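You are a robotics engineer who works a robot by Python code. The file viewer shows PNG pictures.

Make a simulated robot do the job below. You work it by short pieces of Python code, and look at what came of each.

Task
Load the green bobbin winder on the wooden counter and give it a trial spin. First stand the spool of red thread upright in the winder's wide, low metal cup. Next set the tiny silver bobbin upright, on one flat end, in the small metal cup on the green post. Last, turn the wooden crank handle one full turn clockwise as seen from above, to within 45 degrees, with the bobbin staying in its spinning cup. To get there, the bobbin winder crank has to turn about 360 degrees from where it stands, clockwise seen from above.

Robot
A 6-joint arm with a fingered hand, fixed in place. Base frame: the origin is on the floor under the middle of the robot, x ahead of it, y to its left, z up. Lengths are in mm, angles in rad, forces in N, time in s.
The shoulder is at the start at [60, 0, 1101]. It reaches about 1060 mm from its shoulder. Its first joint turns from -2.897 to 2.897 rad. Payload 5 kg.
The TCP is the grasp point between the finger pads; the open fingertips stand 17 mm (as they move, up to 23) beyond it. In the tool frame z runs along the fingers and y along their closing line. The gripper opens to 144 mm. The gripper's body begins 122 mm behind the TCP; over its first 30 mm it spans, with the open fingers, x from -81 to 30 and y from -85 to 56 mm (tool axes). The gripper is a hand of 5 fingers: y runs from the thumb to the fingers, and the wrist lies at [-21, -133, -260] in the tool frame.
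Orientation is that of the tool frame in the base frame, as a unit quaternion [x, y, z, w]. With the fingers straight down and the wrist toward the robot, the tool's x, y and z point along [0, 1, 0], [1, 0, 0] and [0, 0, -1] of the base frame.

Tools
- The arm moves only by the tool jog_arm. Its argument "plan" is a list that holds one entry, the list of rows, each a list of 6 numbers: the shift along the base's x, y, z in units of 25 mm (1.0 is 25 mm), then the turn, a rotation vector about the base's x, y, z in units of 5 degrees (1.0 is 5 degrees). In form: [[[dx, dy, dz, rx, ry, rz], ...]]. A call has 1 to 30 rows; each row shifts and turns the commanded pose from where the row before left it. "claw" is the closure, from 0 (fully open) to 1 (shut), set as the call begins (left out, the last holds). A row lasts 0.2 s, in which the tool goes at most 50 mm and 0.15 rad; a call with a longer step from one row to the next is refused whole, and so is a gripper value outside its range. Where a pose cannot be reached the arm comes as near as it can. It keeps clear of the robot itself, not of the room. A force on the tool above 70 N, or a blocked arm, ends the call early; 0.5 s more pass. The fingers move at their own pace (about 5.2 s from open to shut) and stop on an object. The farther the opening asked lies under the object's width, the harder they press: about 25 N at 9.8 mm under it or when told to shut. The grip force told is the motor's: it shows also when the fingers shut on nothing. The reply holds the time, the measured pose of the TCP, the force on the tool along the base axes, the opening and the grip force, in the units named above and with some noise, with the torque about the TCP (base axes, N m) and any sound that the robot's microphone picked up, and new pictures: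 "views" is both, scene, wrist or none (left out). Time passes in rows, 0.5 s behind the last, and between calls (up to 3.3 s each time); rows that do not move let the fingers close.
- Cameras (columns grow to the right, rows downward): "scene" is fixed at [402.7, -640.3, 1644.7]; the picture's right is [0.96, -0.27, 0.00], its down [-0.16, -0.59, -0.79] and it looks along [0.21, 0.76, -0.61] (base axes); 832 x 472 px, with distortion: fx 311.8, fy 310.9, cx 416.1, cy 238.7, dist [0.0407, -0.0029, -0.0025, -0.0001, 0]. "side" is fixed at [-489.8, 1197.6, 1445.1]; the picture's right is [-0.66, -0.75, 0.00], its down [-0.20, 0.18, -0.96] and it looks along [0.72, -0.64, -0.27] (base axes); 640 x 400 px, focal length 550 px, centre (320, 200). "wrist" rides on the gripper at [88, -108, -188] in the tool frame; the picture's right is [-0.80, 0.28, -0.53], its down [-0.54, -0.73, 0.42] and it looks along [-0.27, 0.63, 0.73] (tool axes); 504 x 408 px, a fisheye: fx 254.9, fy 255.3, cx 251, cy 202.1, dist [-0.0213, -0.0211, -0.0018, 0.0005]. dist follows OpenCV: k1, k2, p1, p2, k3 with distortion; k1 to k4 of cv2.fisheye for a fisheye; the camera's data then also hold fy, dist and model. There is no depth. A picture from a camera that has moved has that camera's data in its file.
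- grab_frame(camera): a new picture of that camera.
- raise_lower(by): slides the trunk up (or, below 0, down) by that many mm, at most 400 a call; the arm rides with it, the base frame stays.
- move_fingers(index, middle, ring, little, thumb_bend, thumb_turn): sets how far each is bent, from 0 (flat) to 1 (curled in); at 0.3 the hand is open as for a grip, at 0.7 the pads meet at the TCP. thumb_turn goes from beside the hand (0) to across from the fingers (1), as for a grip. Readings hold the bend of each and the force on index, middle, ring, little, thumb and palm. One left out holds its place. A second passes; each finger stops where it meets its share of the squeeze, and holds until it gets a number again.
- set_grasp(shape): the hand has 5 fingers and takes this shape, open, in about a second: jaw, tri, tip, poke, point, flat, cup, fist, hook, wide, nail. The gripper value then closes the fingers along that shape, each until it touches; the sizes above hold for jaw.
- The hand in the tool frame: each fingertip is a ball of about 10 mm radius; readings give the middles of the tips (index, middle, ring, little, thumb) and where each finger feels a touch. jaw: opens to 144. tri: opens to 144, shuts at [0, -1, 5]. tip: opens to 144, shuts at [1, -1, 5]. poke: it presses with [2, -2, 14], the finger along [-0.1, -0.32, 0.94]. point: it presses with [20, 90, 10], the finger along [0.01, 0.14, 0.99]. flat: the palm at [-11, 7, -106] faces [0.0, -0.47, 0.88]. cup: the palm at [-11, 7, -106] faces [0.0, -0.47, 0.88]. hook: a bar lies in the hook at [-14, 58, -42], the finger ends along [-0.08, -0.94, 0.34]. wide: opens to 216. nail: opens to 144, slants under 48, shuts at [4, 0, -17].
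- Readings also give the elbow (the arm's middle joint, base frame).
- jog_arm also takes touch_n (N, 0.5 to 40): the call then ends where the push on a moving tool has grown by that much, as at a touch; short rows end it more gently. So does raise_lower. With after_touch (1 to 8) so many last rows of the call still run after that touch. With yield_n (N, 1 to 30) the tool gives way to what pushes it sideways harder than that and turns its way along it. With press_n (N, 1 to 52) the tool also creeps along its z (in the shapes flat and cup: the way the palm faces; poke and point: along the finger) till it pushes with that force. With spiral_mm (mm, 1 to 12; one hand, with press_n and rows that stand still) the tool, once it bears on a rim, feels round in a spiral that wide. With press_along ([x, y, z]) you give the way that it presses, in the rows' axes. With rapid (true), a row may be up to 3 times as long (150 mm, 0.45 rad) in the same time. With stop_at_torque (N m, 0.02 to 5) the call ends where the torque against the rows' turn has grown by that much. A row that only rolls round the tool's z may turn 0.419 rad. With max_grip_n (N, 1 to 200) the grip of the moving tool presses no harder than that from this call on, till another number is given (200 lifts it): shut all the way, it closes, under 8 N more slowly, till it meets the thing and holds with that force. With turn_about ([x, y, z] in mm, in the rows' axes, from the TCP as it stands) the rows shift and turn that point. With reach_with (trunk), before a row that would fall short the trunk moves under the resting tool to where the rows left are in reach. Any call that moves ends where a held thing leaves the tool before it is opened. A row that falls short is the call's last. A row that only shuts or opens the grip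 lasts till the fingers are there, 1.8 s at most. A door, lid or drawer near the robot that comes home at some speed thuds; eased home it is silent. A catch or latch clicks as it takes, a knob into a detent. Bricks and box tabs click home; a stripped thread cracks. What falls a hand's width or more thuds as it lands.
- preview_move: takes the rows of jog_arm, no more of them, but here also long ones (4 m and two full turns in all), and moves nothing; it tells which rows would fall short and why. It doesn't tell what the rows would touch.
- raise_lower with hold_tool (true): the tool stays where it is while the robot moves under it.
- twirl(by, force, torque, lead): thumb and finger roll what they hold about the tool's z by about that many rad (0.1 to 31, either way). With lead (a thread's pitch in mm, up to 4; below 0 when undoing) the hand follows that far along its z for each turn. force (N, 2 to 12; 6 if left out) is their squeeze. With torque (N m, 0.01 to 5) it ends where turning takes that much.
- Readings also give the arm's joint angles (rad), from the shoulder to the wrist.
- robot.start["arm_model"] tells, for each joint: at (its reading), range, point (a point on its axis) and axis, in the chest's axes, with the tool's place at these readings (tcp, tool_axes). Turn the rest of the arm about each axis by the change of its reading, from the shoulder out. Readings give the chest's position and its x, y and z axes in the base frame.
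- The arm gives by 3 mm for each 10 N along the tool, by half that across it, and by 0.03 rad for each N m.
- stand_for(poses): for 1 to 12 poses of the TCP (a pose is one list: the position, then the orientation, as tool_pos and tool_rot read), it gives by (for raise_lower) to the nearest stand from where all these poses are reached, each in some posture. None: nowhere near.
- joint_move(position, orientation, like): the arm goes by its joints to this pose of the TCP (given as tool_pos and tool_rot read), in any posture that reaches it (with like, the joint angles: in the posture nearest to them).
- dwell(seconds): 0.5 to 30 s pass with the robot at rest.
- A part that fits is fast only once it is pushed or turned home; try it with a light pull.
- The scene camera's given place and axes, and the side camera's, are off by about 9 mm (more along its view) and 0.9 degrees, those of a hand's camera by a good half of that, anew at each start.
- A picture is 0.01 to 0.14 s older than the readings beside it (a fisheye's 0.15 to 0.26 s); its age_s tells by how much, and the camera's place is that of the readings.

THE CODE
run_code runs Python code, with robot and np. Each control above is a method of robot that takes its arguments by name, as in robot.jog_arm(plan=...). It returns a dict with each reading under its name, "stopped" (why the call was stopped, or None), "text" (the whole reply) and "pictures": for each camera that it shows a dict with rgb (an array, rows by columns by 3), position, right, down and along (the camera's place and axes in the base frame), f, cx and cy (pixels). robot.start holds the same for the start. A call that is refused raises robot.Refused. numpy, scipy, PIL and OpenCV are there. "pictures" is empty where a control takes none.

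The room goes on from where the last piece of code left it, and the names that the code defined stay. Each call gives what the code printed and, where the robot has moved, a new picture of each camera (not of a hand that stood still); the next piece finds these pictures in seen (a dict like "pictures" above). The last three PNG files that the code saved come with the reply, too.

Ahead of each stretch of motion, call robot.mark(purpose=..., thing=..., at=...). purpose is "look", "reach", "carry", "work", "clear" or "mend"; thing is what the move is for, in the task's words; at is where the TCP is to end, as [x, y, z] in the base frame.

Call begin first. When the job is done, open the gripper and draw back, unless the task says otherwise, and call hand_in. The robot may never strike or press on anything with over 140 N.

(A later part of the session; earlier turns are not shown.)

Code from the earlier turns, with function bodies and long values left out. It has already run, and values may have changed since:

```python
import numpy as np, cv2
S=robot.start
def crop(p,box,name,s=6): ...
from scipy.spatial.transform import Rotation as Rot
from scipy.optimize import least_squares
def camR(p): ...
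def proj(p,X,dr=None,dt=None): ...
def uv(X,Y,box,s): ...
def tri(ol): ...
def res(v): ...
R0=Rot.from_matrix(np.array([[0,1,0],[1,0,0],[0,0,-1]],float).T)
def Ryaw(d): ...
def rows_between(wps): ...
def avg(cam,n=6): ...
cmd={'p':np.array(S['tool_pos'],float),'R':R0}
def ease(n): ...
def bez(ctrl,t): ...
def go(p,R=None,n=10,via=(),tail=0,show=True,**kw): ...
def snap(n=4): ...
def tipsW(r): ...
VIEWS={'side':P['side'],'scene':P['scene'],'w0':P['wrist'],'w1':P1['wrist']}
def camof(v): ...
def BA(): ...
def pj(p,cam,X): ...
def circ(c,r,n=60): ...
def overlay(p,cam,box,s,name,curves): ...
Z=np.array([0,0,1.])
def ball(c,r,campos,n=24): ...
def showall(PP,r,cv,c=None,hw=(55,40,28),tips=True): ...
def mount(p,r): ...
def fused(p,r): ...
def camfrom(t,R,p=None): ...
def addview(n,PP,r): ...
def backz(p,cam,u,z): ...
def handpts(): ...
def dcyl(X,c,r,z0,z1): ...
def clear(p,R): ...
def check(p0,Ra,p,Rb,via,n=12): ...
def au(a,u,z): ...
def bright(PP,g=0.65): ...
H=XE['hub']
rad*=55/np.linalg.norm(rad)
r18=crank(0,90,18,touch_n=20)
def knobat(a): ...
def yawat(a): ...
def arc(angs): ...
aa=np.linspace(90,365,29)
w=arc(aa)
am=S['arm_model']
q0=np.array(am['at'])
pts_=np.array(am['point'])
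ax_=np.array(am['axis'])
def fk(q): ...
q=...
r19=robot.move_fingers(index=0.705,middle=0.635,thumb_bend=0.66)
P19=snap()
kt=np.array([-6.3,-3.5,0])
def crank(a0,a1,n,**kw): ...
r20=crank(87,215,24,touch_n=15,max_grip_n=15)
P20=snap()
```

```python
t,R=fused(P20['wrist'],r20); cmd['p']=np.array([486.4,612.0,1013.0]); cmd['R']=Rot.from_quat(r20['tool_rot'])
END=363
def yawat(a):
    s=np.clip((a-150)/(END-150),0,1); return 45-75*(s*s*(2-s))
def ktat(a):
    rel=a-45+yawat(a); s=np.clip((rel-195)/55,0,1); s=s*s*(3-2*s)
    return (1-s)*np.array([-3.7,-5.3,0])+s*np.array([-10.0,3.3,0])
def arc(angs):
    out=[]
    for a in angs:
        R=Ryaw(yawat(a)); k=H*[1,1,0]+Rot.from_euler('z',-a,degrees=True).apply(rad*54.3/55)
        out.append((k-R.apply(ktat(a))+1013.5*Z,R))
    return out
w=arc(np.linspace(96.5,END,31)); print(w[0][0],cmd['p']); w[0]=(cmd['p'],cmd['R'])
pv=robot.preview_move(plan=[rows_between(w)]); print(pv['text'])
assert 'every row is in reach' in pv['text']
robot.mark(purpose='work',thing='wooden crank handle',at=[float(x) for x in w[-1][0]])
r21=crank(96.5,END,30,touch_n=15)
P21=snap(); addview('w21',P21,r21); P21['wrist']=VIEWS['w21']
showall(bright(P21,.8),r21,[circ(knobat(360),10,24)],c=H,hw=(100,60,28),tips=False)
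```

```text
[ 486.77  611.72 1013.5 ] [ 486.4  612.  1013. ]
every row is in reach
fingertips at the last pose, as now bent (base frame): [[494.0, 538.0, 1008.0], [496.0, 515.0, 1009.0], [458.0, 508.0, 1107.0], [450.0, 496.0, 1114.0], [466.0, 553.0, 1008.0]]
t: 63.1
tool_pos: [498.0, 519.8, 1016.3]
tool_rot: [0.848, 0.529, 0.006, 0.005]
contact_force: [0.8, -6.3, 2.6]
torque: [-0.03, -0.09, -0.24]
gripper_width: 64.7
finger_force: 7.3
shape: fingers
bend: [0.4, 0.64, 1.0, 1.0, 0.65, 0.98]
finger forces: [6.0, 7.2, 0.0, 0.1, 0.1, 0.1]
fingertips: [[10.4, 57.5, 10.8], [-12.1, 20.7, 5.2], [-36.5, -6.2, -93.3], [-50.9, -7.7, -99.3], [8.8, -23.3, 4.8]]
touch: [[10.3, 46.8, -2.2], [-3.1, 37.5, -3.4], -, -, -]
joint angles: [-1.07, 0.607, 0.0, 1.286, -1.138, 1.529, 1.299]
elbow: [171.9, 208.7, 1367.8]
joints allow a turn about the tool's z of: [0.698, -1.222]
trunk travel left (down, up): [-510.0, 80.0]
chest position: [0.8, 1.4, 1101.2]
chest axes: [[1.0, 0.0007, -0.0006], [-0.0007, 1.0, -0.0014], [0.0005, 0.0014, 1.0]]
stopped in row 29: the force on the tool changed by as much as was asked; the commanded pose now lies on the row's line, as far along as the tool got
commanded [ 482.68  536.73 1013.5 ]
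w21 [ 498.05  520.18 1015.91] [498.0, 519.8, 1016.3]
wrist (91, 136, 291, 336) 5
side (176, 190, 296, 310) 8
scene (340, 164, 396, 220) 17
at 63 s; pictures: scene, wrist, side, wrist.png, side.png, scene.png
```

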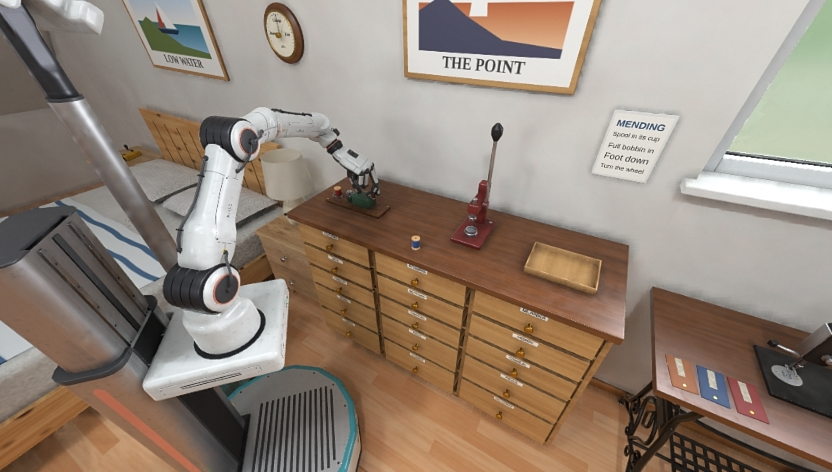

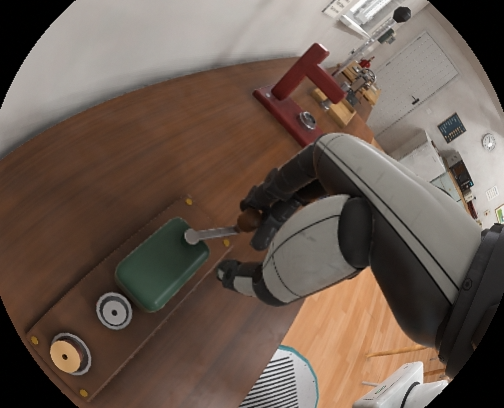

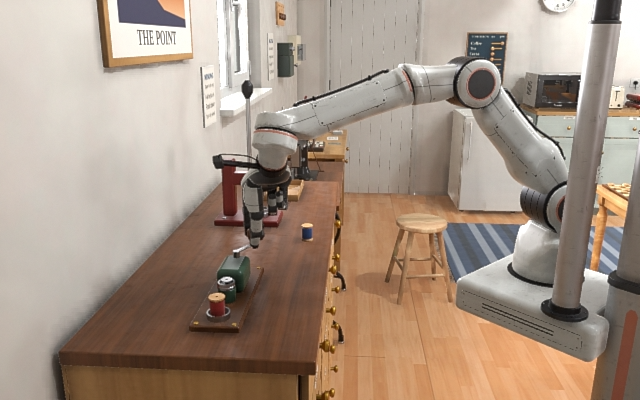

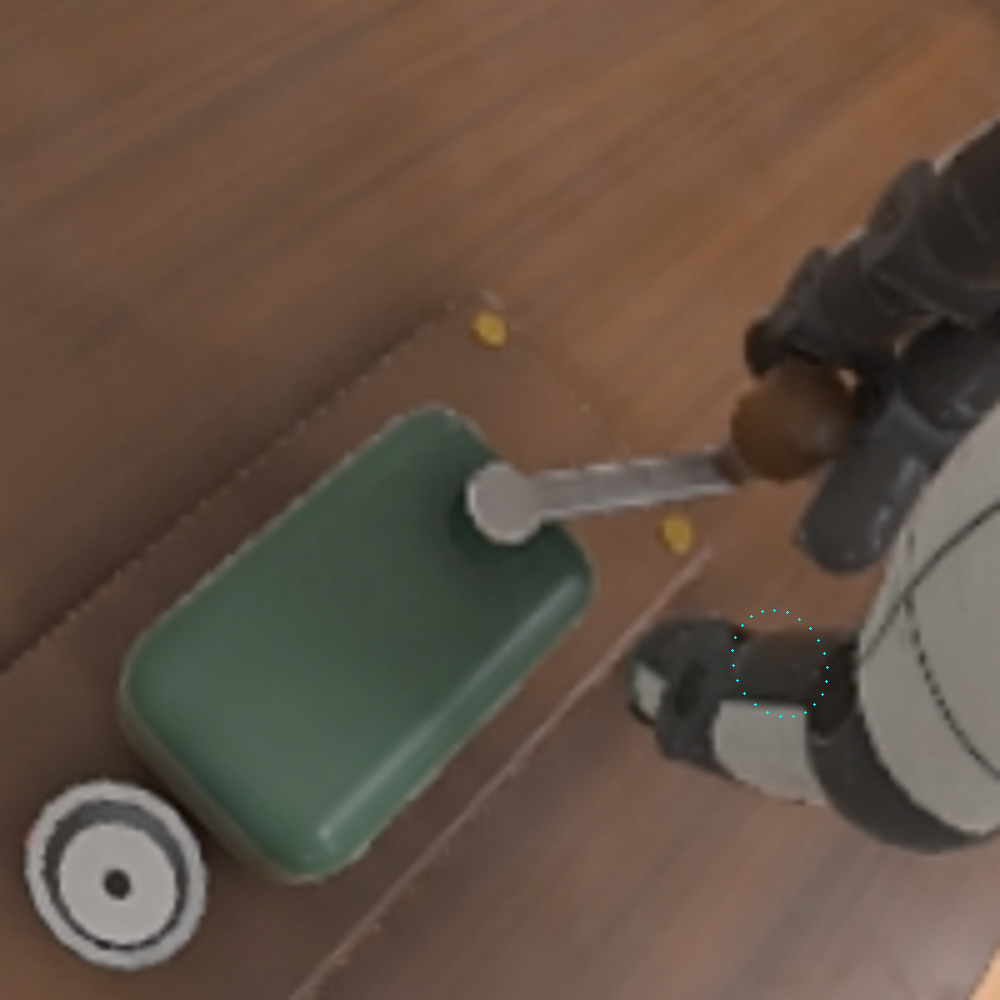

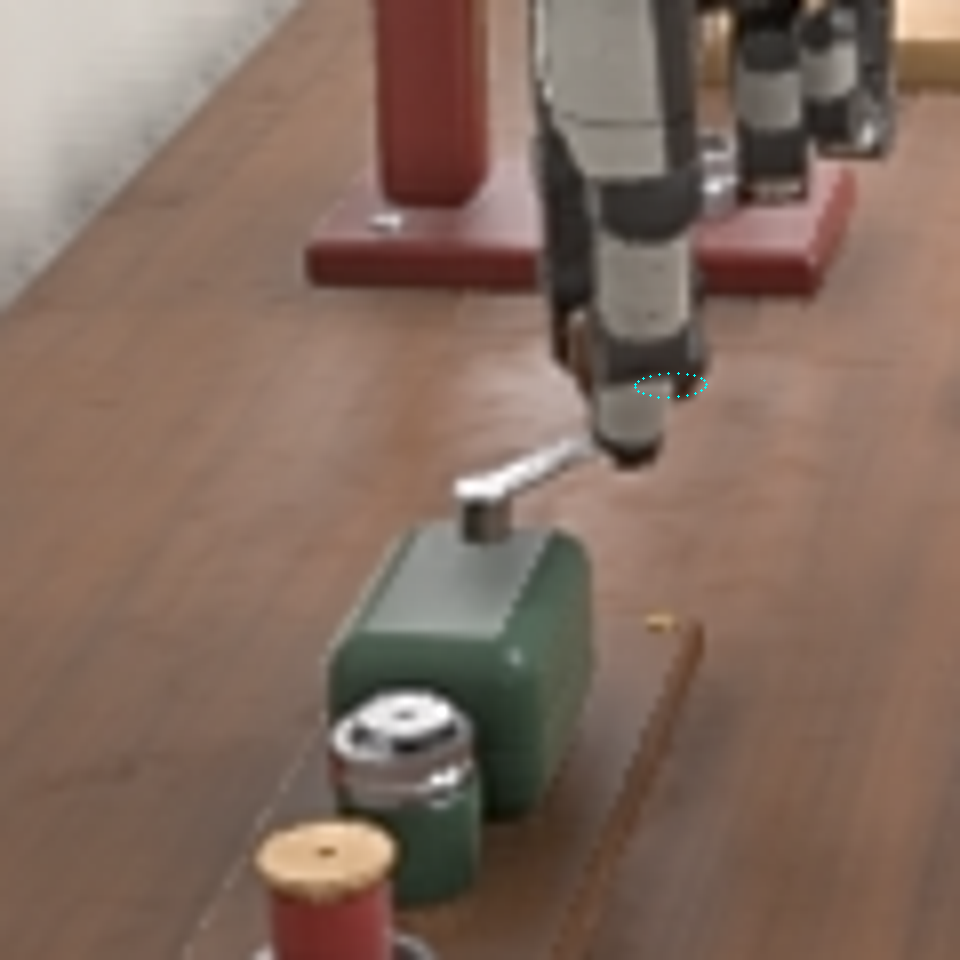

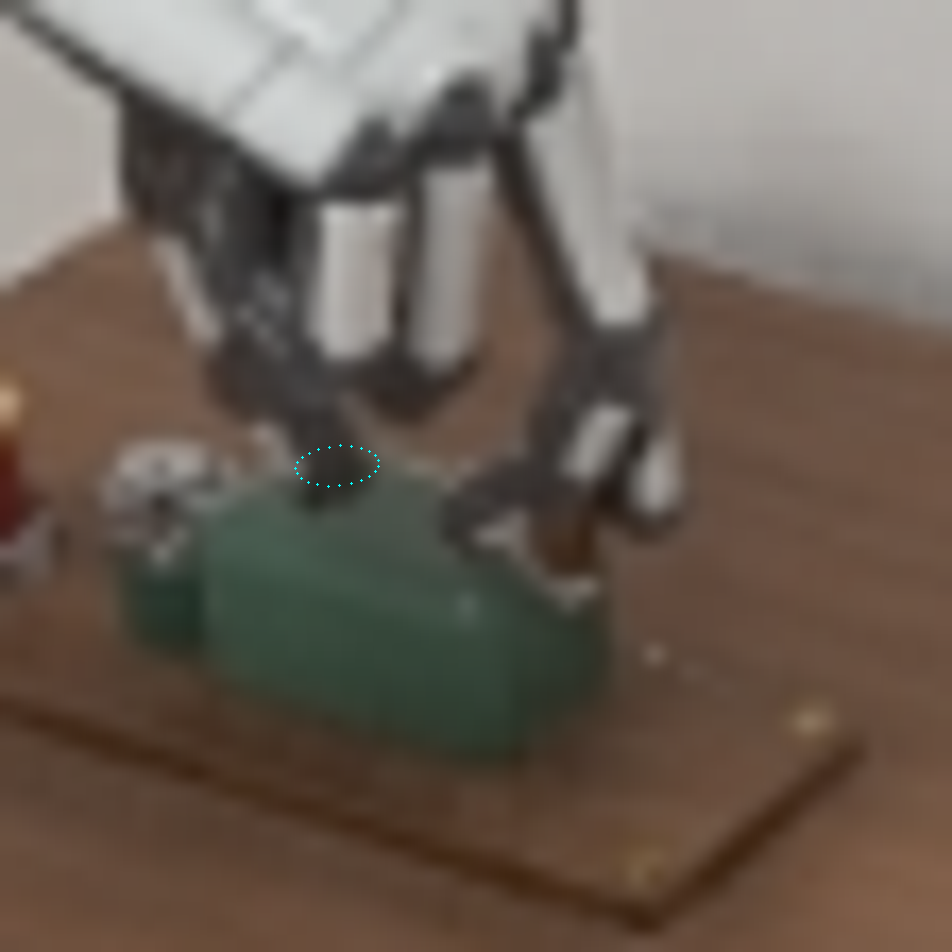

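```python
n=30; v=np.minimum(1,np.minimum(np.arange(1,n+1),np.arange(n,0,-1))/3); s=np.r_[0,np.cumsum(v)]/v.sum(); an=96.5+(END-96.5)*s
w=arc(an)
for i in range(26,31): print(i,round(an[i],1),w[i][0],round(yawat(an[i]),1))
t,R=fused(P21['wrist'],r21); print(t,np.degrees((R*R0.inv()).as_rotvec()))
def angle_of(X): return (np.degrees(np.arctan2(rad[1],rad[0])-np.arctan2(X[1]-H[1],X[0]-H[0])))%360
hb=backz(P21['wrist'],'wrist',uv(505,503,(91,136),5),H[2]); kb=backz(P21['wrist'],'wrist',uv(809,413,(91,136),5),1017)
print('hub',hb,'knob',kb,angle_of(kb),np.linalg.norm((kb-H)[:2]),R.inv().apply(kb-t))
a_=angle_of(kb)
showall(bright(P21,.8),r21,[circ(knobat(a_),10,24),circ(knobat(a_)-15*Z,10,24)],c=kb,hw=(55,40,28),tips=False)
```

```text
26 334.4 [ 503.18  522.49 1013.5 ] -18.8
27 344.0 [ 495.62  526.   1013.5 ] -22.8
28 353.5 [ 488.72  530.79 1013.5 ] -26.5
29 359.8 [ 484.59  534.63 1013.5 ] -28.9
30 363.0 [ 482.68  536.73 1013.5 ] -30.0
[ 498.03  519.99 1016.1 ] [  0.11  -0.87 -26.14]
hub [520.   563.33 984.91] knob [ 533.24  510.74 1017.  ] 302.17883805351573 54.332875602746476 [ 7.21 35.7  -0.35]
wrist (197, 163, 307, 273) 9
side (211, 191, 291, 271) 12
scene (344, 163, 400, 219) 17
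at 63 s; pictures: wrist.png, side.png, scene.png
```

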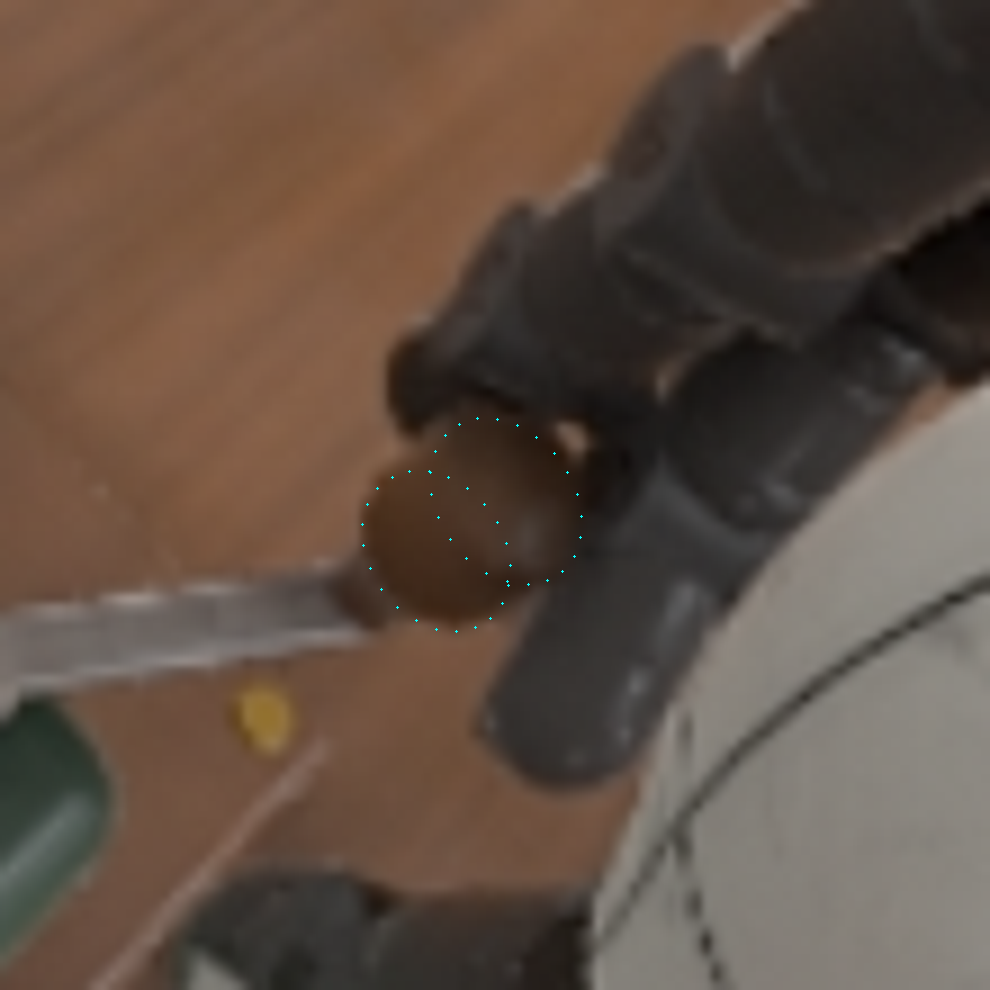

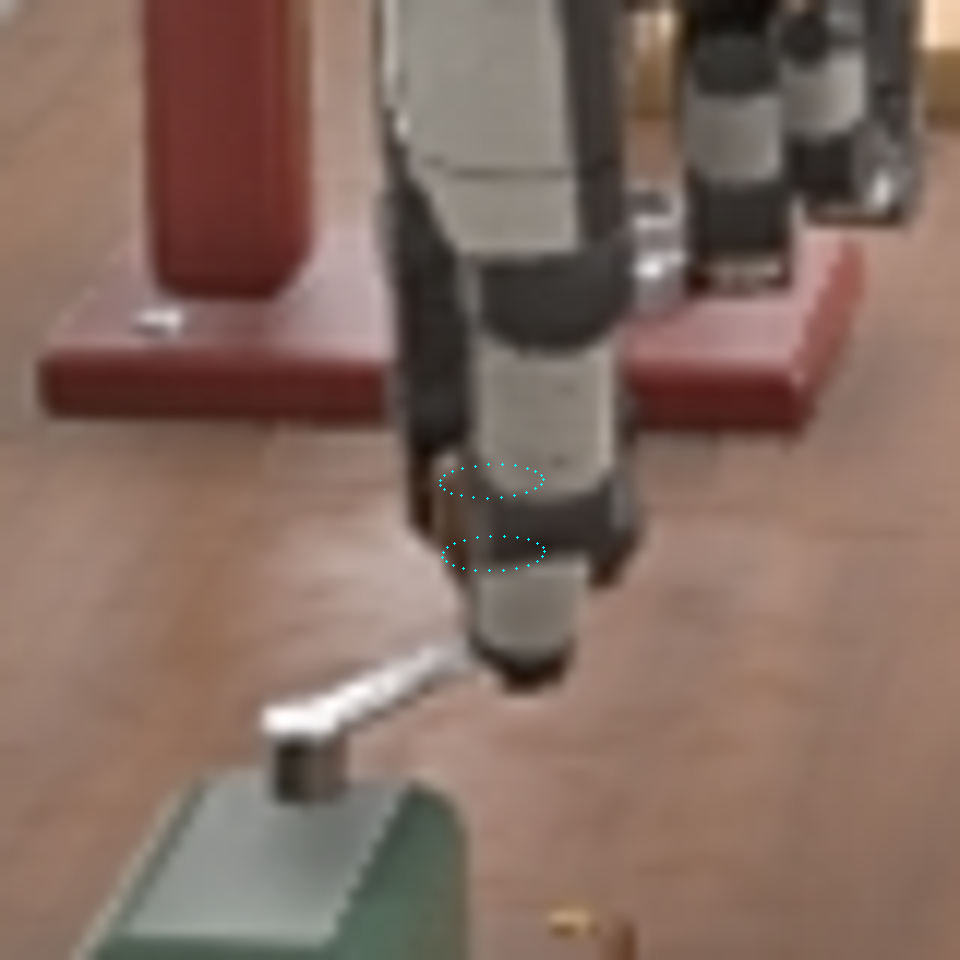

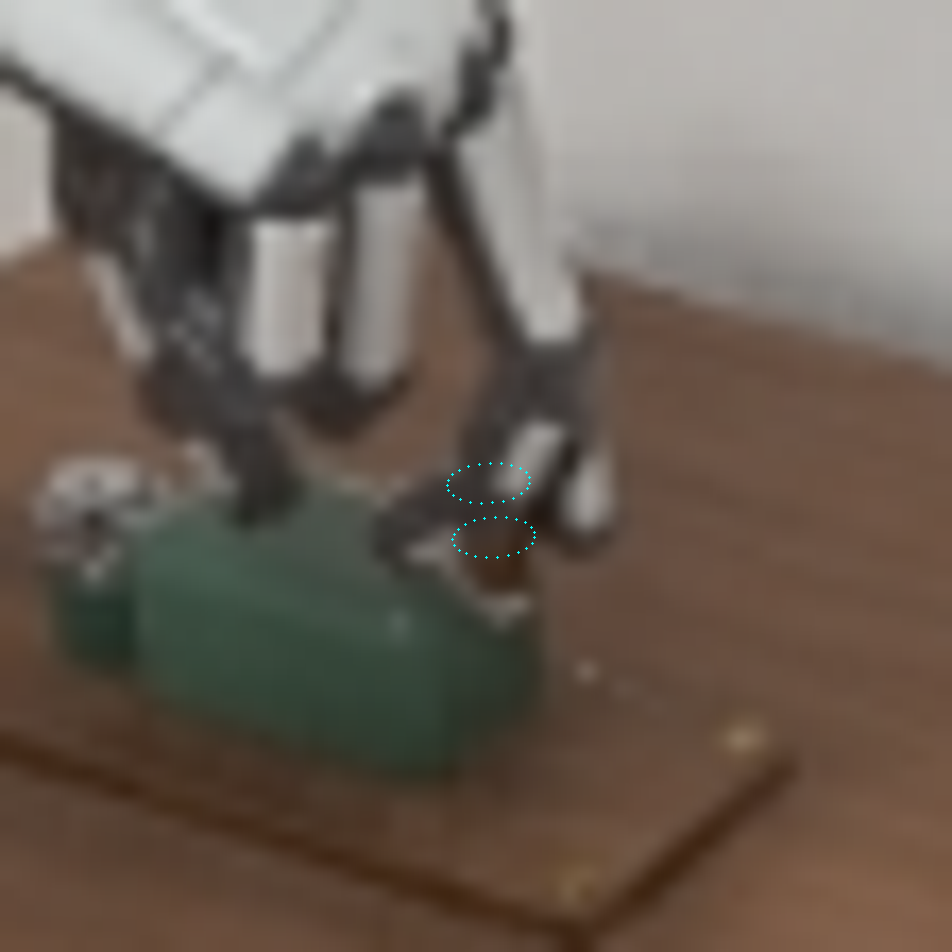

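```python
kb=knobat(a_)*[1,1,0]
robot.mark(purpose='mend',thing='wooden crank handle',at=[float(kb[0]),float(kb[1]),1014.])
r22=robot.move_fingers(index=0.35); print(r22['text'])
P22=snap(2); t,R=fused(P22['wrist'],r22); print(t,np.degrees((R*R0.inv()).as_rotvec()))
cmd['p']=np.array([499.3,522.0,1013.5]); cmd['R']=Ryaw(-26)
k0=cmd['R'].inv().apply(kb+1013.5*Z-cmd['p']); print(k0)
w=[]
for s in ease(9):
    R=Ryaw(-26+36*s); k=bez([k0,[15,33,0],[15,10,0],[0.5,0.5,0]],s); w.append((kb+1013.5*Z-R.apply(k),R))
if r22['finger forces'][0]<1:
    r23=robot.jog_arm(plan=[rows_between(w)],touch_n=12); print(r23['text']); print('commanded',w[-1][0])
    if not r23['stopped']: cmd['p'],cmd['R']=w[-1]
    P23=snap(); addview('w23',P23,r23); P23['wrist']=VIEWS['w23']; t,R=fused(P23['wrist'],r23); print(t,np.degrees((R*R0.inv()).as_rotvec()),R.inv().apply(kb+1017*Z-t))
    showall(bright(P23,.8),r23,[circ(knobat(a_),10,24),circ(H,7,16)],c=knobat(a_),hw=(70,40,28),tips=False)
```

```text
t: 64.4
tool_pos: [498.0, 519.4, 1015.8]
tool_rot: [0.851, 0.525, 0.004, 0.003]
contact_force: [-0.9, -5.5, 1.6]
mean force: [-0.58, -4.65, 2.6]
torque: [-0.02, -0.12, -0.12]
gripper_width: 67.1
finger_force: 3.4
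shape: fingers
bend: [0.38, 0.64, 1.0, 1.0, 0.65, 0.98]
finger forces: [1.8, 4.6, 0.0, 0.0, 0.1, 0.1]
fingertips: [[12.1, 58.7, 10.6], [-10.9, 20.9, 4.3], [-36.5, -6.2, -93.3], [-50.9, -7.7, -99.3], [8.8, -23.3, 4.8]]
touch: [[10.1, 46.7, -4.1], [-1.7, 36.9, -2.5], -, -, -]
joint angles: [-1.07, 0.611, 0.0, 1.279, -1.136, 1.538, 1.297]
elbow: [172.1, 206.8, 1365.6]
trunk travel left (down, up): [-510.0, 80.0]
chest position: [0.8, 1.5, 1101.2]
chest axes: [[1.0, -0.0001, -0.0005], [0.0001, 1.0, -0.0016], [0.0005, 0.0016, 1.0]]
[ 498.44  519.09 1015.62] [  0.08  -0.56 -26.72]
[ 4.25 35.87  0.  ]
at 64 s; pictures: scene, wrist, side
```

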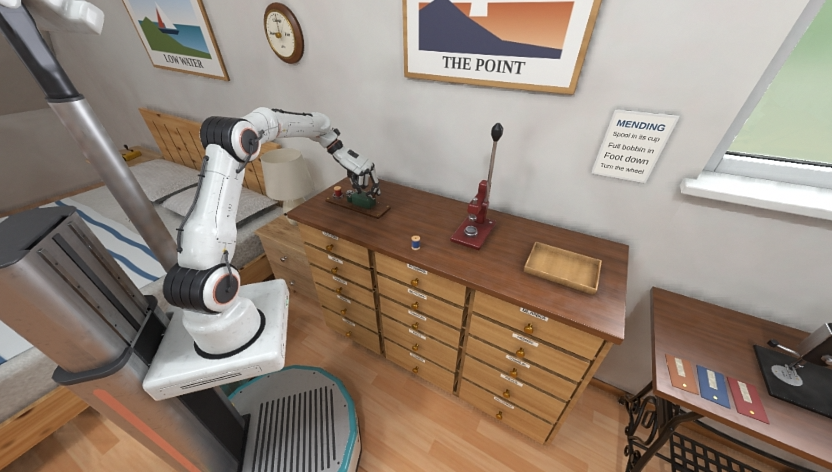

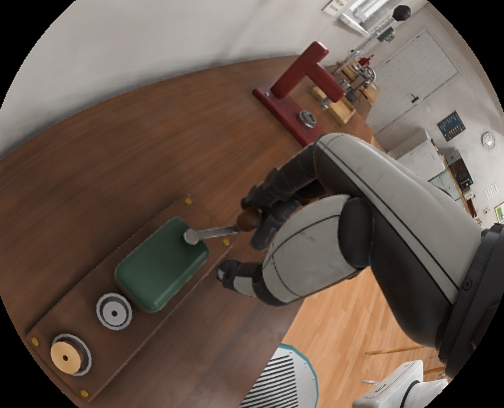

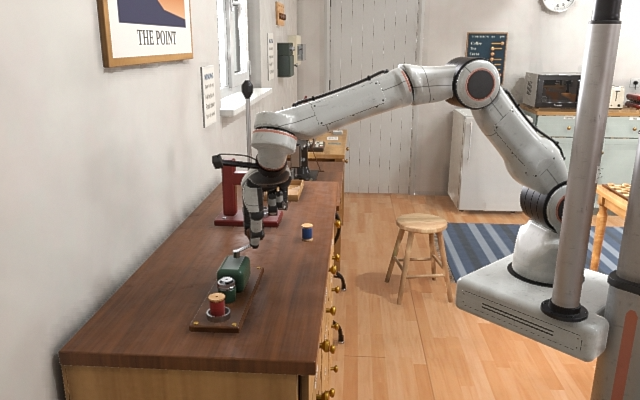

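```python
cmd['p']=np.array([499.3,521.8,1013.5]); cmd['R']=Ryaw(-26.5)
k0=cmd['R'].inv().apply(kb+1013.5*Z-cmd['p'])
w=[]
for s in ease(9):
    R=Ryaw(-26.5+36.5*s); k=bez([k0,[15,30,0],[15,10,0],[0.5,0.5,0]],s); w.append((kb+1013.5*Z-R.apply(k),R))
r23=robot.jog_arm(plan=[rows_between(w)],touch_n=12); print(r23['text']); print('commanded',w[-1][0])
if not r23['stopped']: cmd['p'],cmd['R']=w[-1]
P23=snap(); addview('w23',P23,r23); P23['wrist']=VIEWS['w23']; t,R=fused(P23['wrist'],r23); print(t,np.degrees((R*R0.inv()).as_rotvec()),R.inv().apply(kb+1017*Z-t))
showall(bright(P23,.8),r23,[circ(knobat(a_),10,24),circ(H,7,16)],c=knobat(a_),hw=(70,40,28),tips=False)
```

```text
t: 67.2
tool_pos: [530.3, 509.7, 1014.6]
tool_rot: [0.642, 0.767, 0.0, -0.001]
contact_force: [-0.6, -0.7, -0.2]
torque: [0.02, -0.06, -0.01]
gripper_width: 66.0
finger_force: 0.1
shape: fingers
bend: [0.41, 0.63, 1.0, 1.0, 0.65, 0.98]
finger forces: [0.0, 0.0, 0.0, 0.0, 0.0, 0.0]
fingertips: [[7.5, 58.6, 9.7], [-11.0, 22.8, 4.9], [-36.5, -6.2, -93.3], [-50.9, -7.7, -99.3], [8.8, -23.3, 4.8]]
joint angles: [-0.935, 0.436, 0.0, 1.548, -0.873, 0.89, 0.906]
elbow: [170.6, 150.7, 1407.1]
joints allow a turn about the tool's z of: [1.222, -0.524]
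trunk travel left (down, up): [-510.0, 80.0]
chest position: [1.1, 1.7, 1101.2]
chest axes: [[1.0, 0.0, -0.0007], [0.0, 1.0, -0.0018], [0.0007, 0.0018, 1.0]]
commanded [ 533.    509.51 1013.5 ]
w23 [ 530.26  510.44 1014.5 ] [530.3, 509.7, 1014.6]
[ 530.28  510.07 1014.55] [ 0.09  0.1  10.11] [-0.52  3.07 -2.46]
wrist (181, 179, 321, 319) 7
side (211, 191, 291, 271) 12
scene (344, 163, 400, 219) 17
at 67 s; pictures: scene, wrist, side, wrist.png, side.png, scene.png
```

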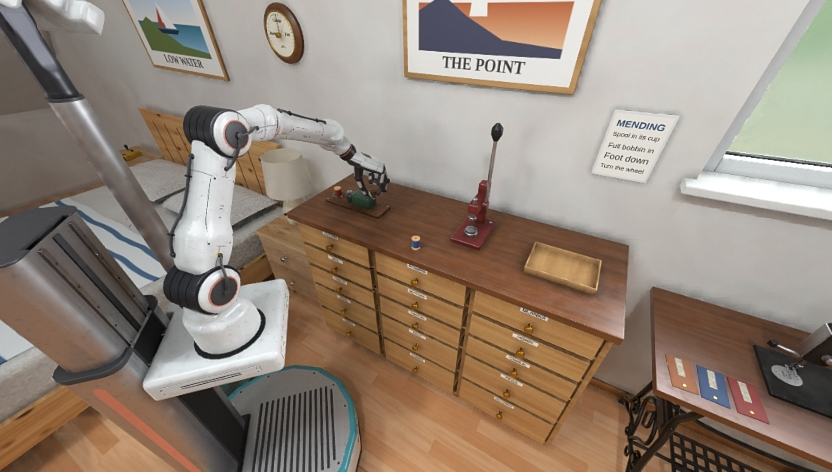

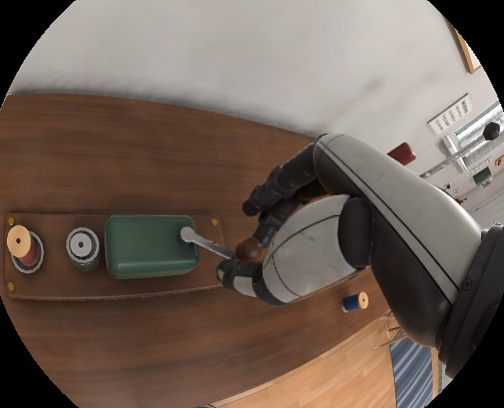

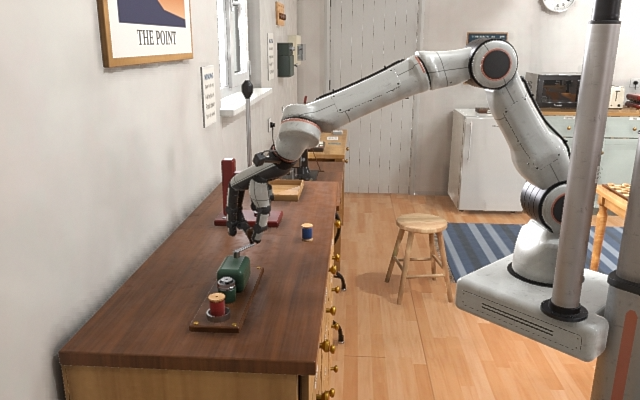

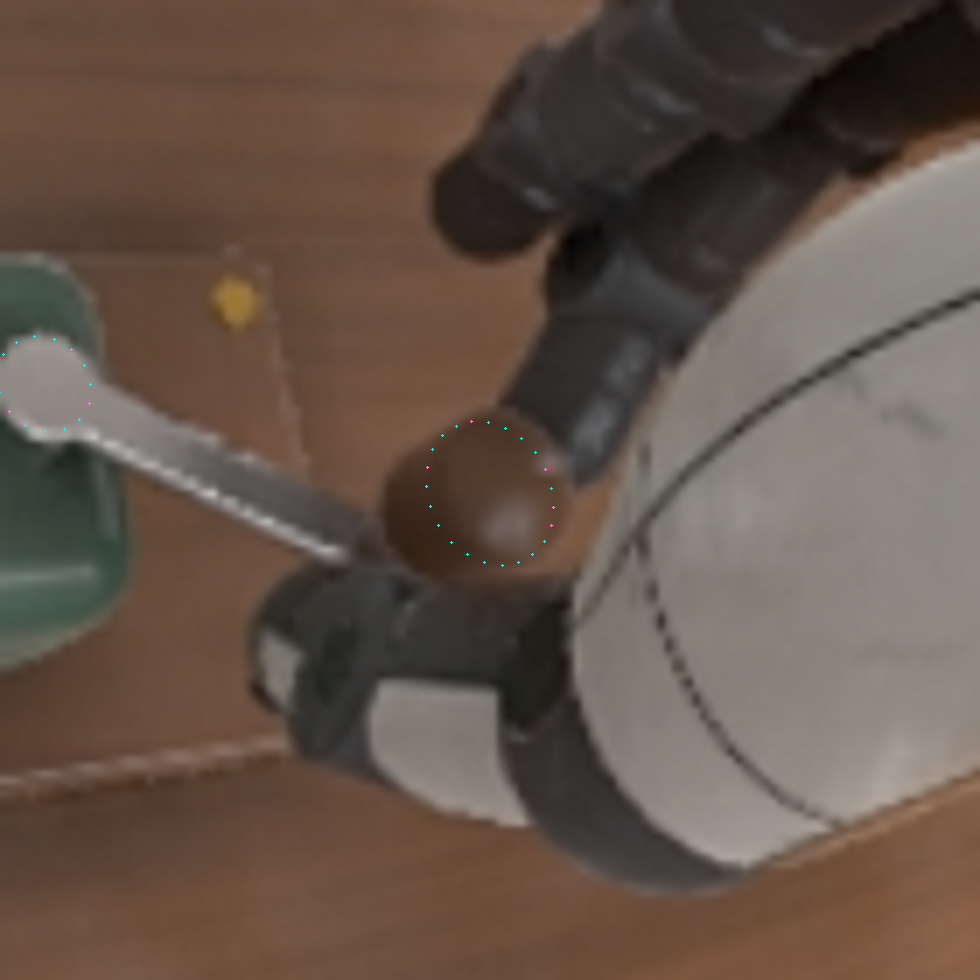

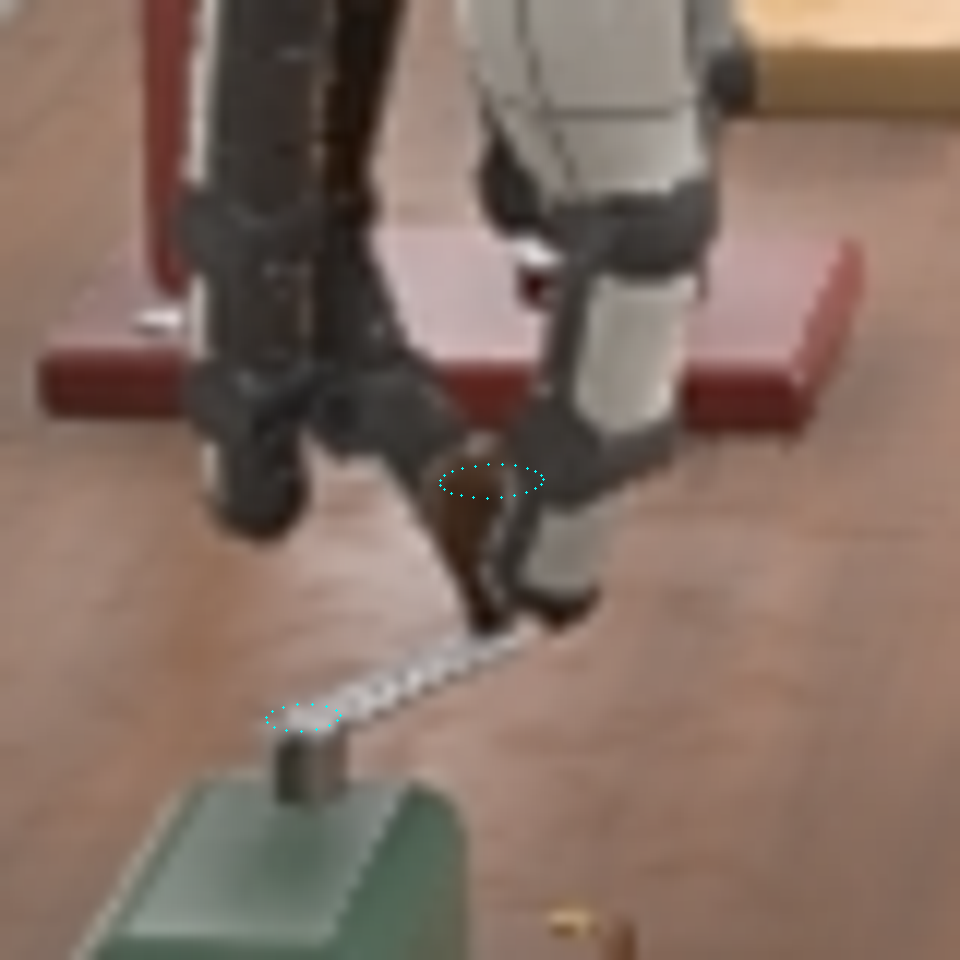

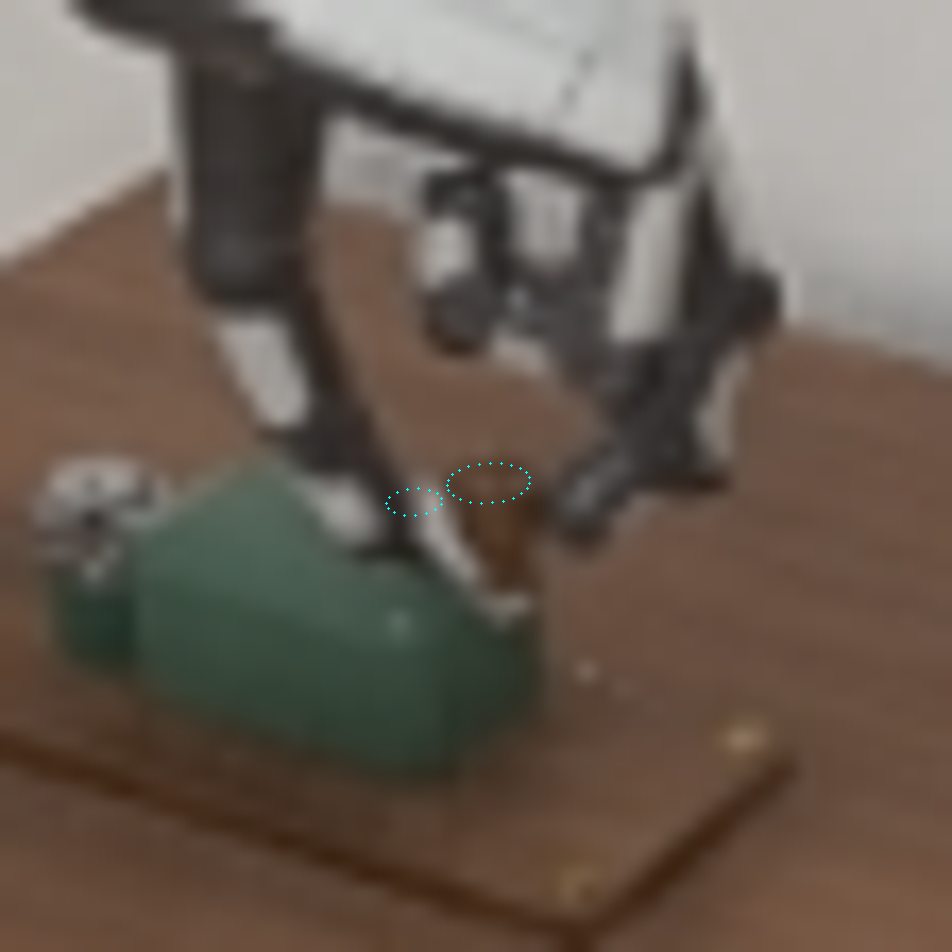

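```python
cmd['p']=np.array([530.6,510.0,1013.7]); cmd['R']=Ryaw(10)
r24=go(cmd['p']+Ryaw(10).apply([0,3,0]),n=3,tail=8,claw=1.0,max_grip_n=10)
P24=snap(); addview('w24',P24,r24); P24['wrist']=VIEWS['w24']; t,R=fused(P24['wrist'],r24); print(t,R.inv().apply(kb+1017*Z-t))
showall(bright(P24,.8),r24,[circ(knobat(a_),10,24),circ(H,7,16)],c=knobat(a_),hw=(70,40,28),tips=False)
```

```text
t: 69.9
tool_pos: [533.0, 510.7, 1013.8]
tool_rot: [0.642, 0.767, 0.0, -0.001]
contact_force: [-0.1, 0.3, -0.1]
mean force: [-0.01, 0.01, 0.0]
torque: [-0.05, -0.04, 0.01]
gripper_width: 28.4
finger_force: 0.1
shape: tri
bend: [0.57, 0.64, 0.95, 0.96, 0.64, 1.0]
finger forces: [0.1, 0.0, 0.0, 0.0, 0.0, 0.1]
fingertips: [[11.6, 33.8, 4.7], [-11.8, 19.8, 6.0], [-34.4, -10.1, -78.0], [-51.9, -12.4, -86.9], [-0.5, -21.9, 5.3]]
joint angles: [-0.932, 0.442, 0.0, 1.543, -0.871, 0.888, 0.904]
elbow: [171.2, 149.4, 1405.1]
joints allow a turn about the tool's z of: [1.222, -0.524]
trunk travel left (down, up): [-510.0, 80.0]
chest position: [1.1, 1.7, 1101.2]
chest axes: [[1.0, 0.0, -0.0007], [0.0, 1.0, -0.0018], [0.0007, 0.0018, 1.0]]
w24 [ 532.84  510.72 1013.31] [533.0, 510.7, 1013.8]
[ 532.92  510.71 1013.56] [-0.69  0.36 -3.44]
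wrist (180, 181, 320, 321) 7
side (211, 191, 291, 271) 12
scene (344, 163, 400, 219) 17
at 72 s; pictures: scene, wrist, side, wrist.png, side.png, scene.png
```

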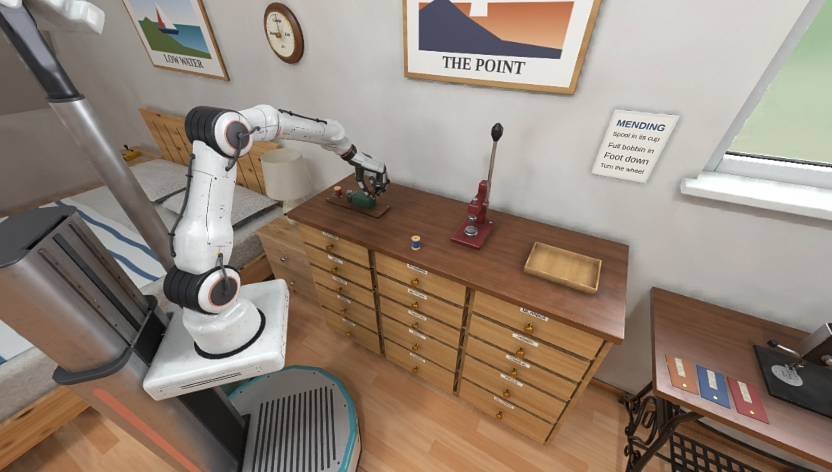

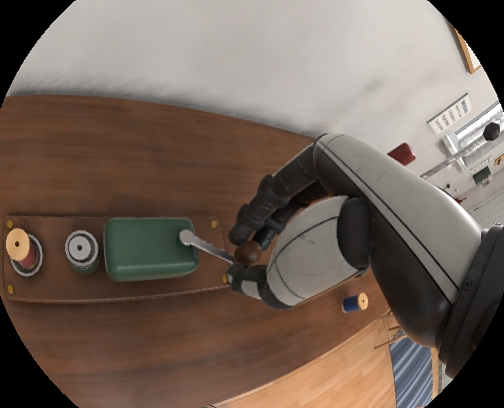

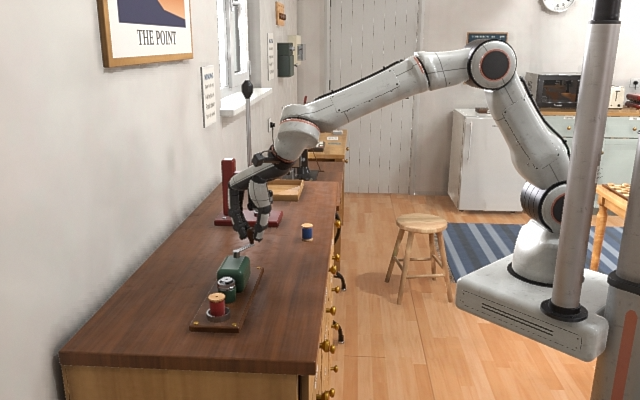

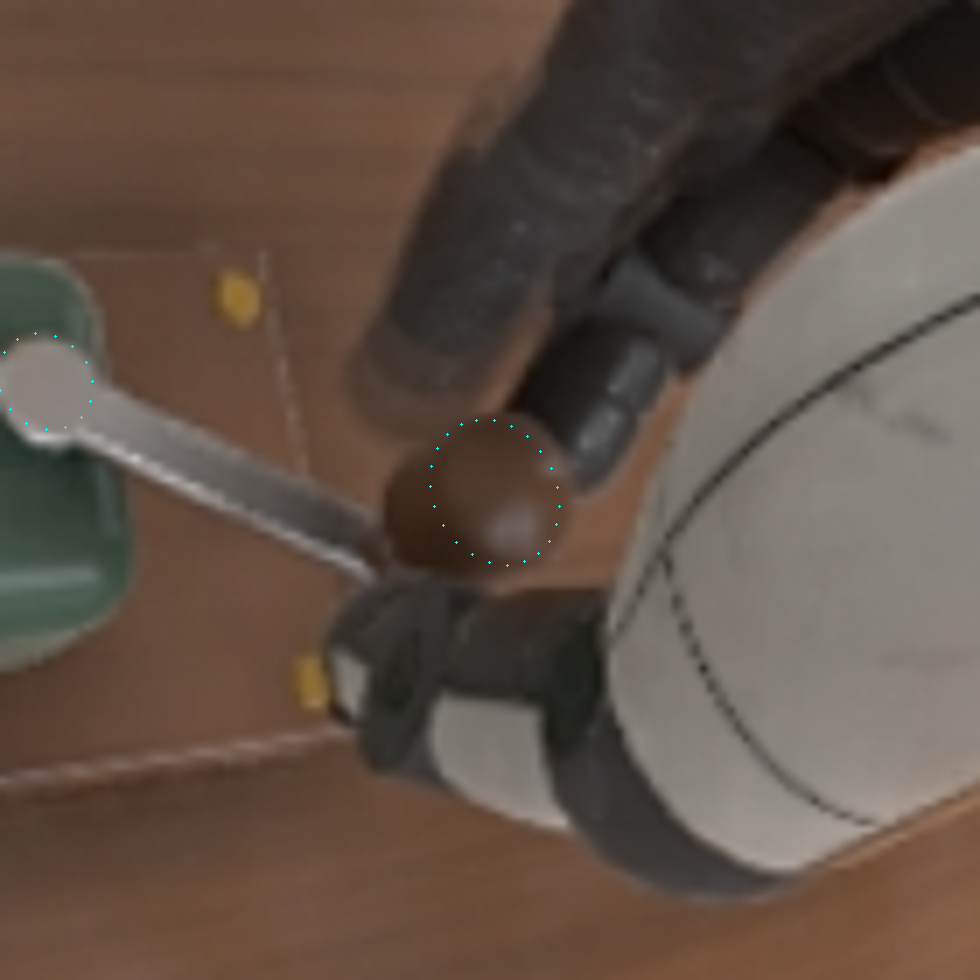

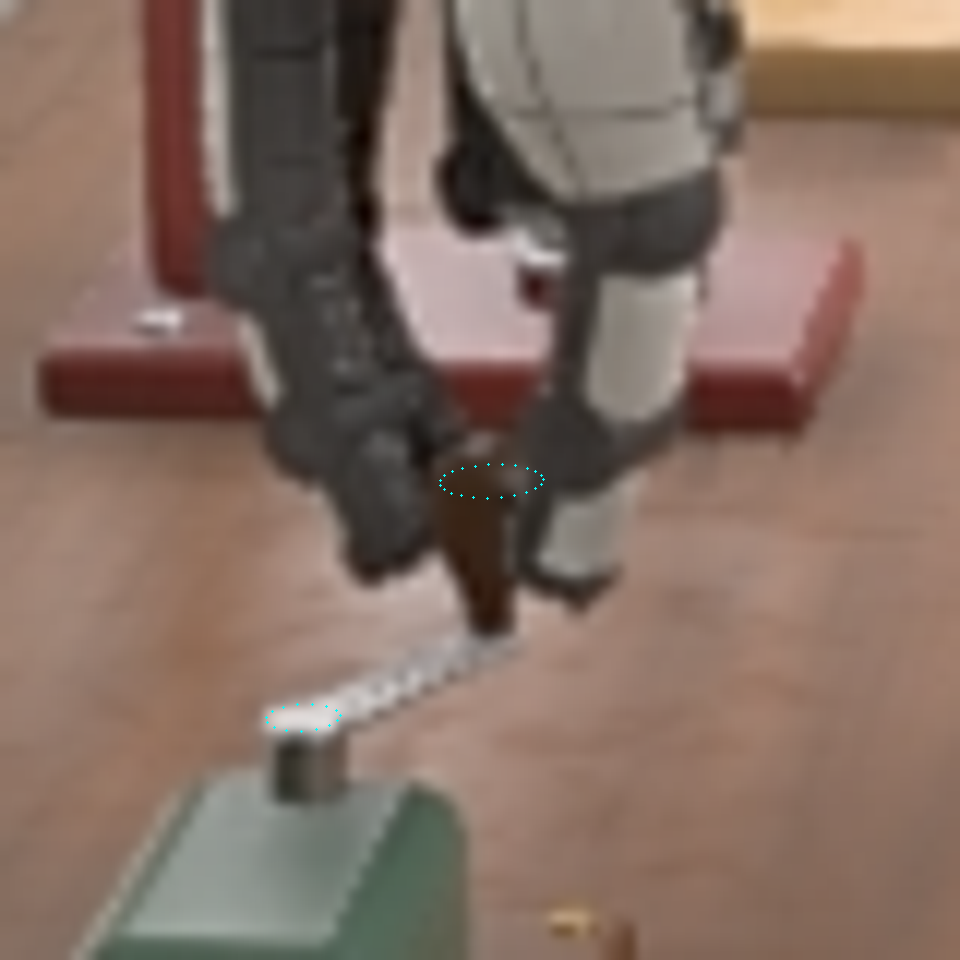

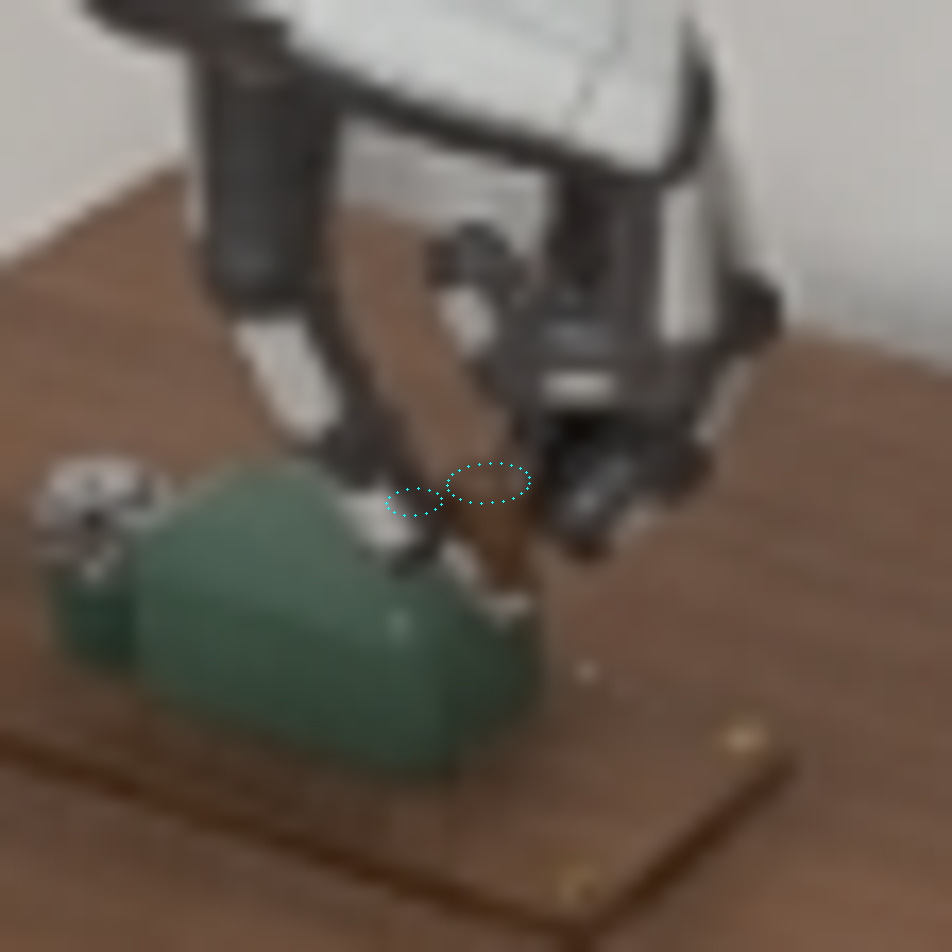

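```python
r25=robot.dwell(seconds=0.8); print(r25['finger forces'],r25['fingertips'],r25['contact_force'])
ff=r25['finger forces']
Hc=H*[1,1,0]+cmd['p'][2]*Z
def turn(a):
    D=Rot.from_euler('z',-a,degrees=True); return Hc+D.apply(cmd['p']-Hc),D*cmd['R']
n=14; v=np.minimum(1,np.minimum(np.arange(1,n+1),np.arange(n,0,-1))/3); s=np.r_[0,np.cumsum(v)]/v.sum()
w=[turn(60*x) for x in s]
pv=robot.preview_move(plan=[rows_between(w)]); print(pv['text'])
if min(ff[0],ff[1],ff[4])>1.5 and 'every row is in reach' in pv['text']:
    robot.mark(purpose='work',thing='wooden crank handle',at=[float(x) for x in w[-1][0]])
    r26=robot.jog_arm(plan=[rows_between(w)],touch_n=15); print(r26['text']); print('commanded',w[-1][0])
    if not r26['stopped']: cmd['p'],cmd['R']=w[-1]
    P26=snap(); addview('w26',P26,r26); P26['wrist']=VIEWS['w26']
    showall(bright(P26,.8),r26,[circ(knobat(360),10,24),circ(H,7,16)],c=H,hw=(120,60,28),tips=False)
```

```text
[3.2, 2.0, 0.1, 0.0, 4.7, 0.1] [[11.2, 15.7, 4.2], [-11.2, 18.0, 5.0], [-34.4, -8.8, -89.0], [-52.0, -8.9, -96.8], [0.5, -17.5, 3.4]] [-1.6, 1.6, -0.3]
every row is in reach
fingertips at the last pose, as now bent (base frame): [[499.0, 522.0, 1009.0], [483.0, 504.0, 1009.0], [447.0, 510.0, 1103.0], [434.0, 499.0, 1111.0], [469.0, 539.0, 1010.0]]
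t: 75.6
tool_pos: [481.1, 526.6, 1014.0]
tool_rot: [0.94, 0.341, 0.003, -0.002]
contact_force: [2.6, 0.7, 0.6]
torque: [-0.06, -0.04, -0.04]
gripper_width: 16.3
finger_force: 9.7
shape: tri
bend: [0.67, 0.67, 1.0, 1.0, 0.65, 1.0]
finger forces: [5.7, 3.6, 0.0, 0.0, 5.2, 0.0]
fingertips: [[12.6, 14.2, 5.8], [-13.3, 16.6, 4.3], [-36.1, -5.7, -92.4], [-52.1, -7.5, -99.5], [0.1, -16.9, 2.6]]
touch: [[6.9, 9.8, 6.2], [-8.2, 10.7, 4.8], -, -, [0.4, -8.5, 3.9]]
joint angles: [-1.091, 0.791, 0.0, 0.988, -1.248, 1.993, 1.36]
elbow: [186.5, 250.8, 1322.3]
joints allow a turn about the tool's z of: [0.349, -1.571]
trunk travel left (down, up): [-510.0, 80.0]
chest position: [0.1, 2.0, 1101.3]
chest axes: [[1.0, -0.0001, -0.001], [0.0001, 1.0, -0.0024], [0.001, 0.0024, 1.0]]
commanded [ 481.01  525.45 1013.7 ]
w26 [ 481.56  525.85 1013.06] [481.1, 526.6, 1014.0]
wrist (66, 116, 306, 356) 4
side (176, 190, 296, 310) 8
scene (340, 164, 396, 220) 17
at 76 s; pictures: scene, wrist, side, wrist.png, side.png, scene.png
```

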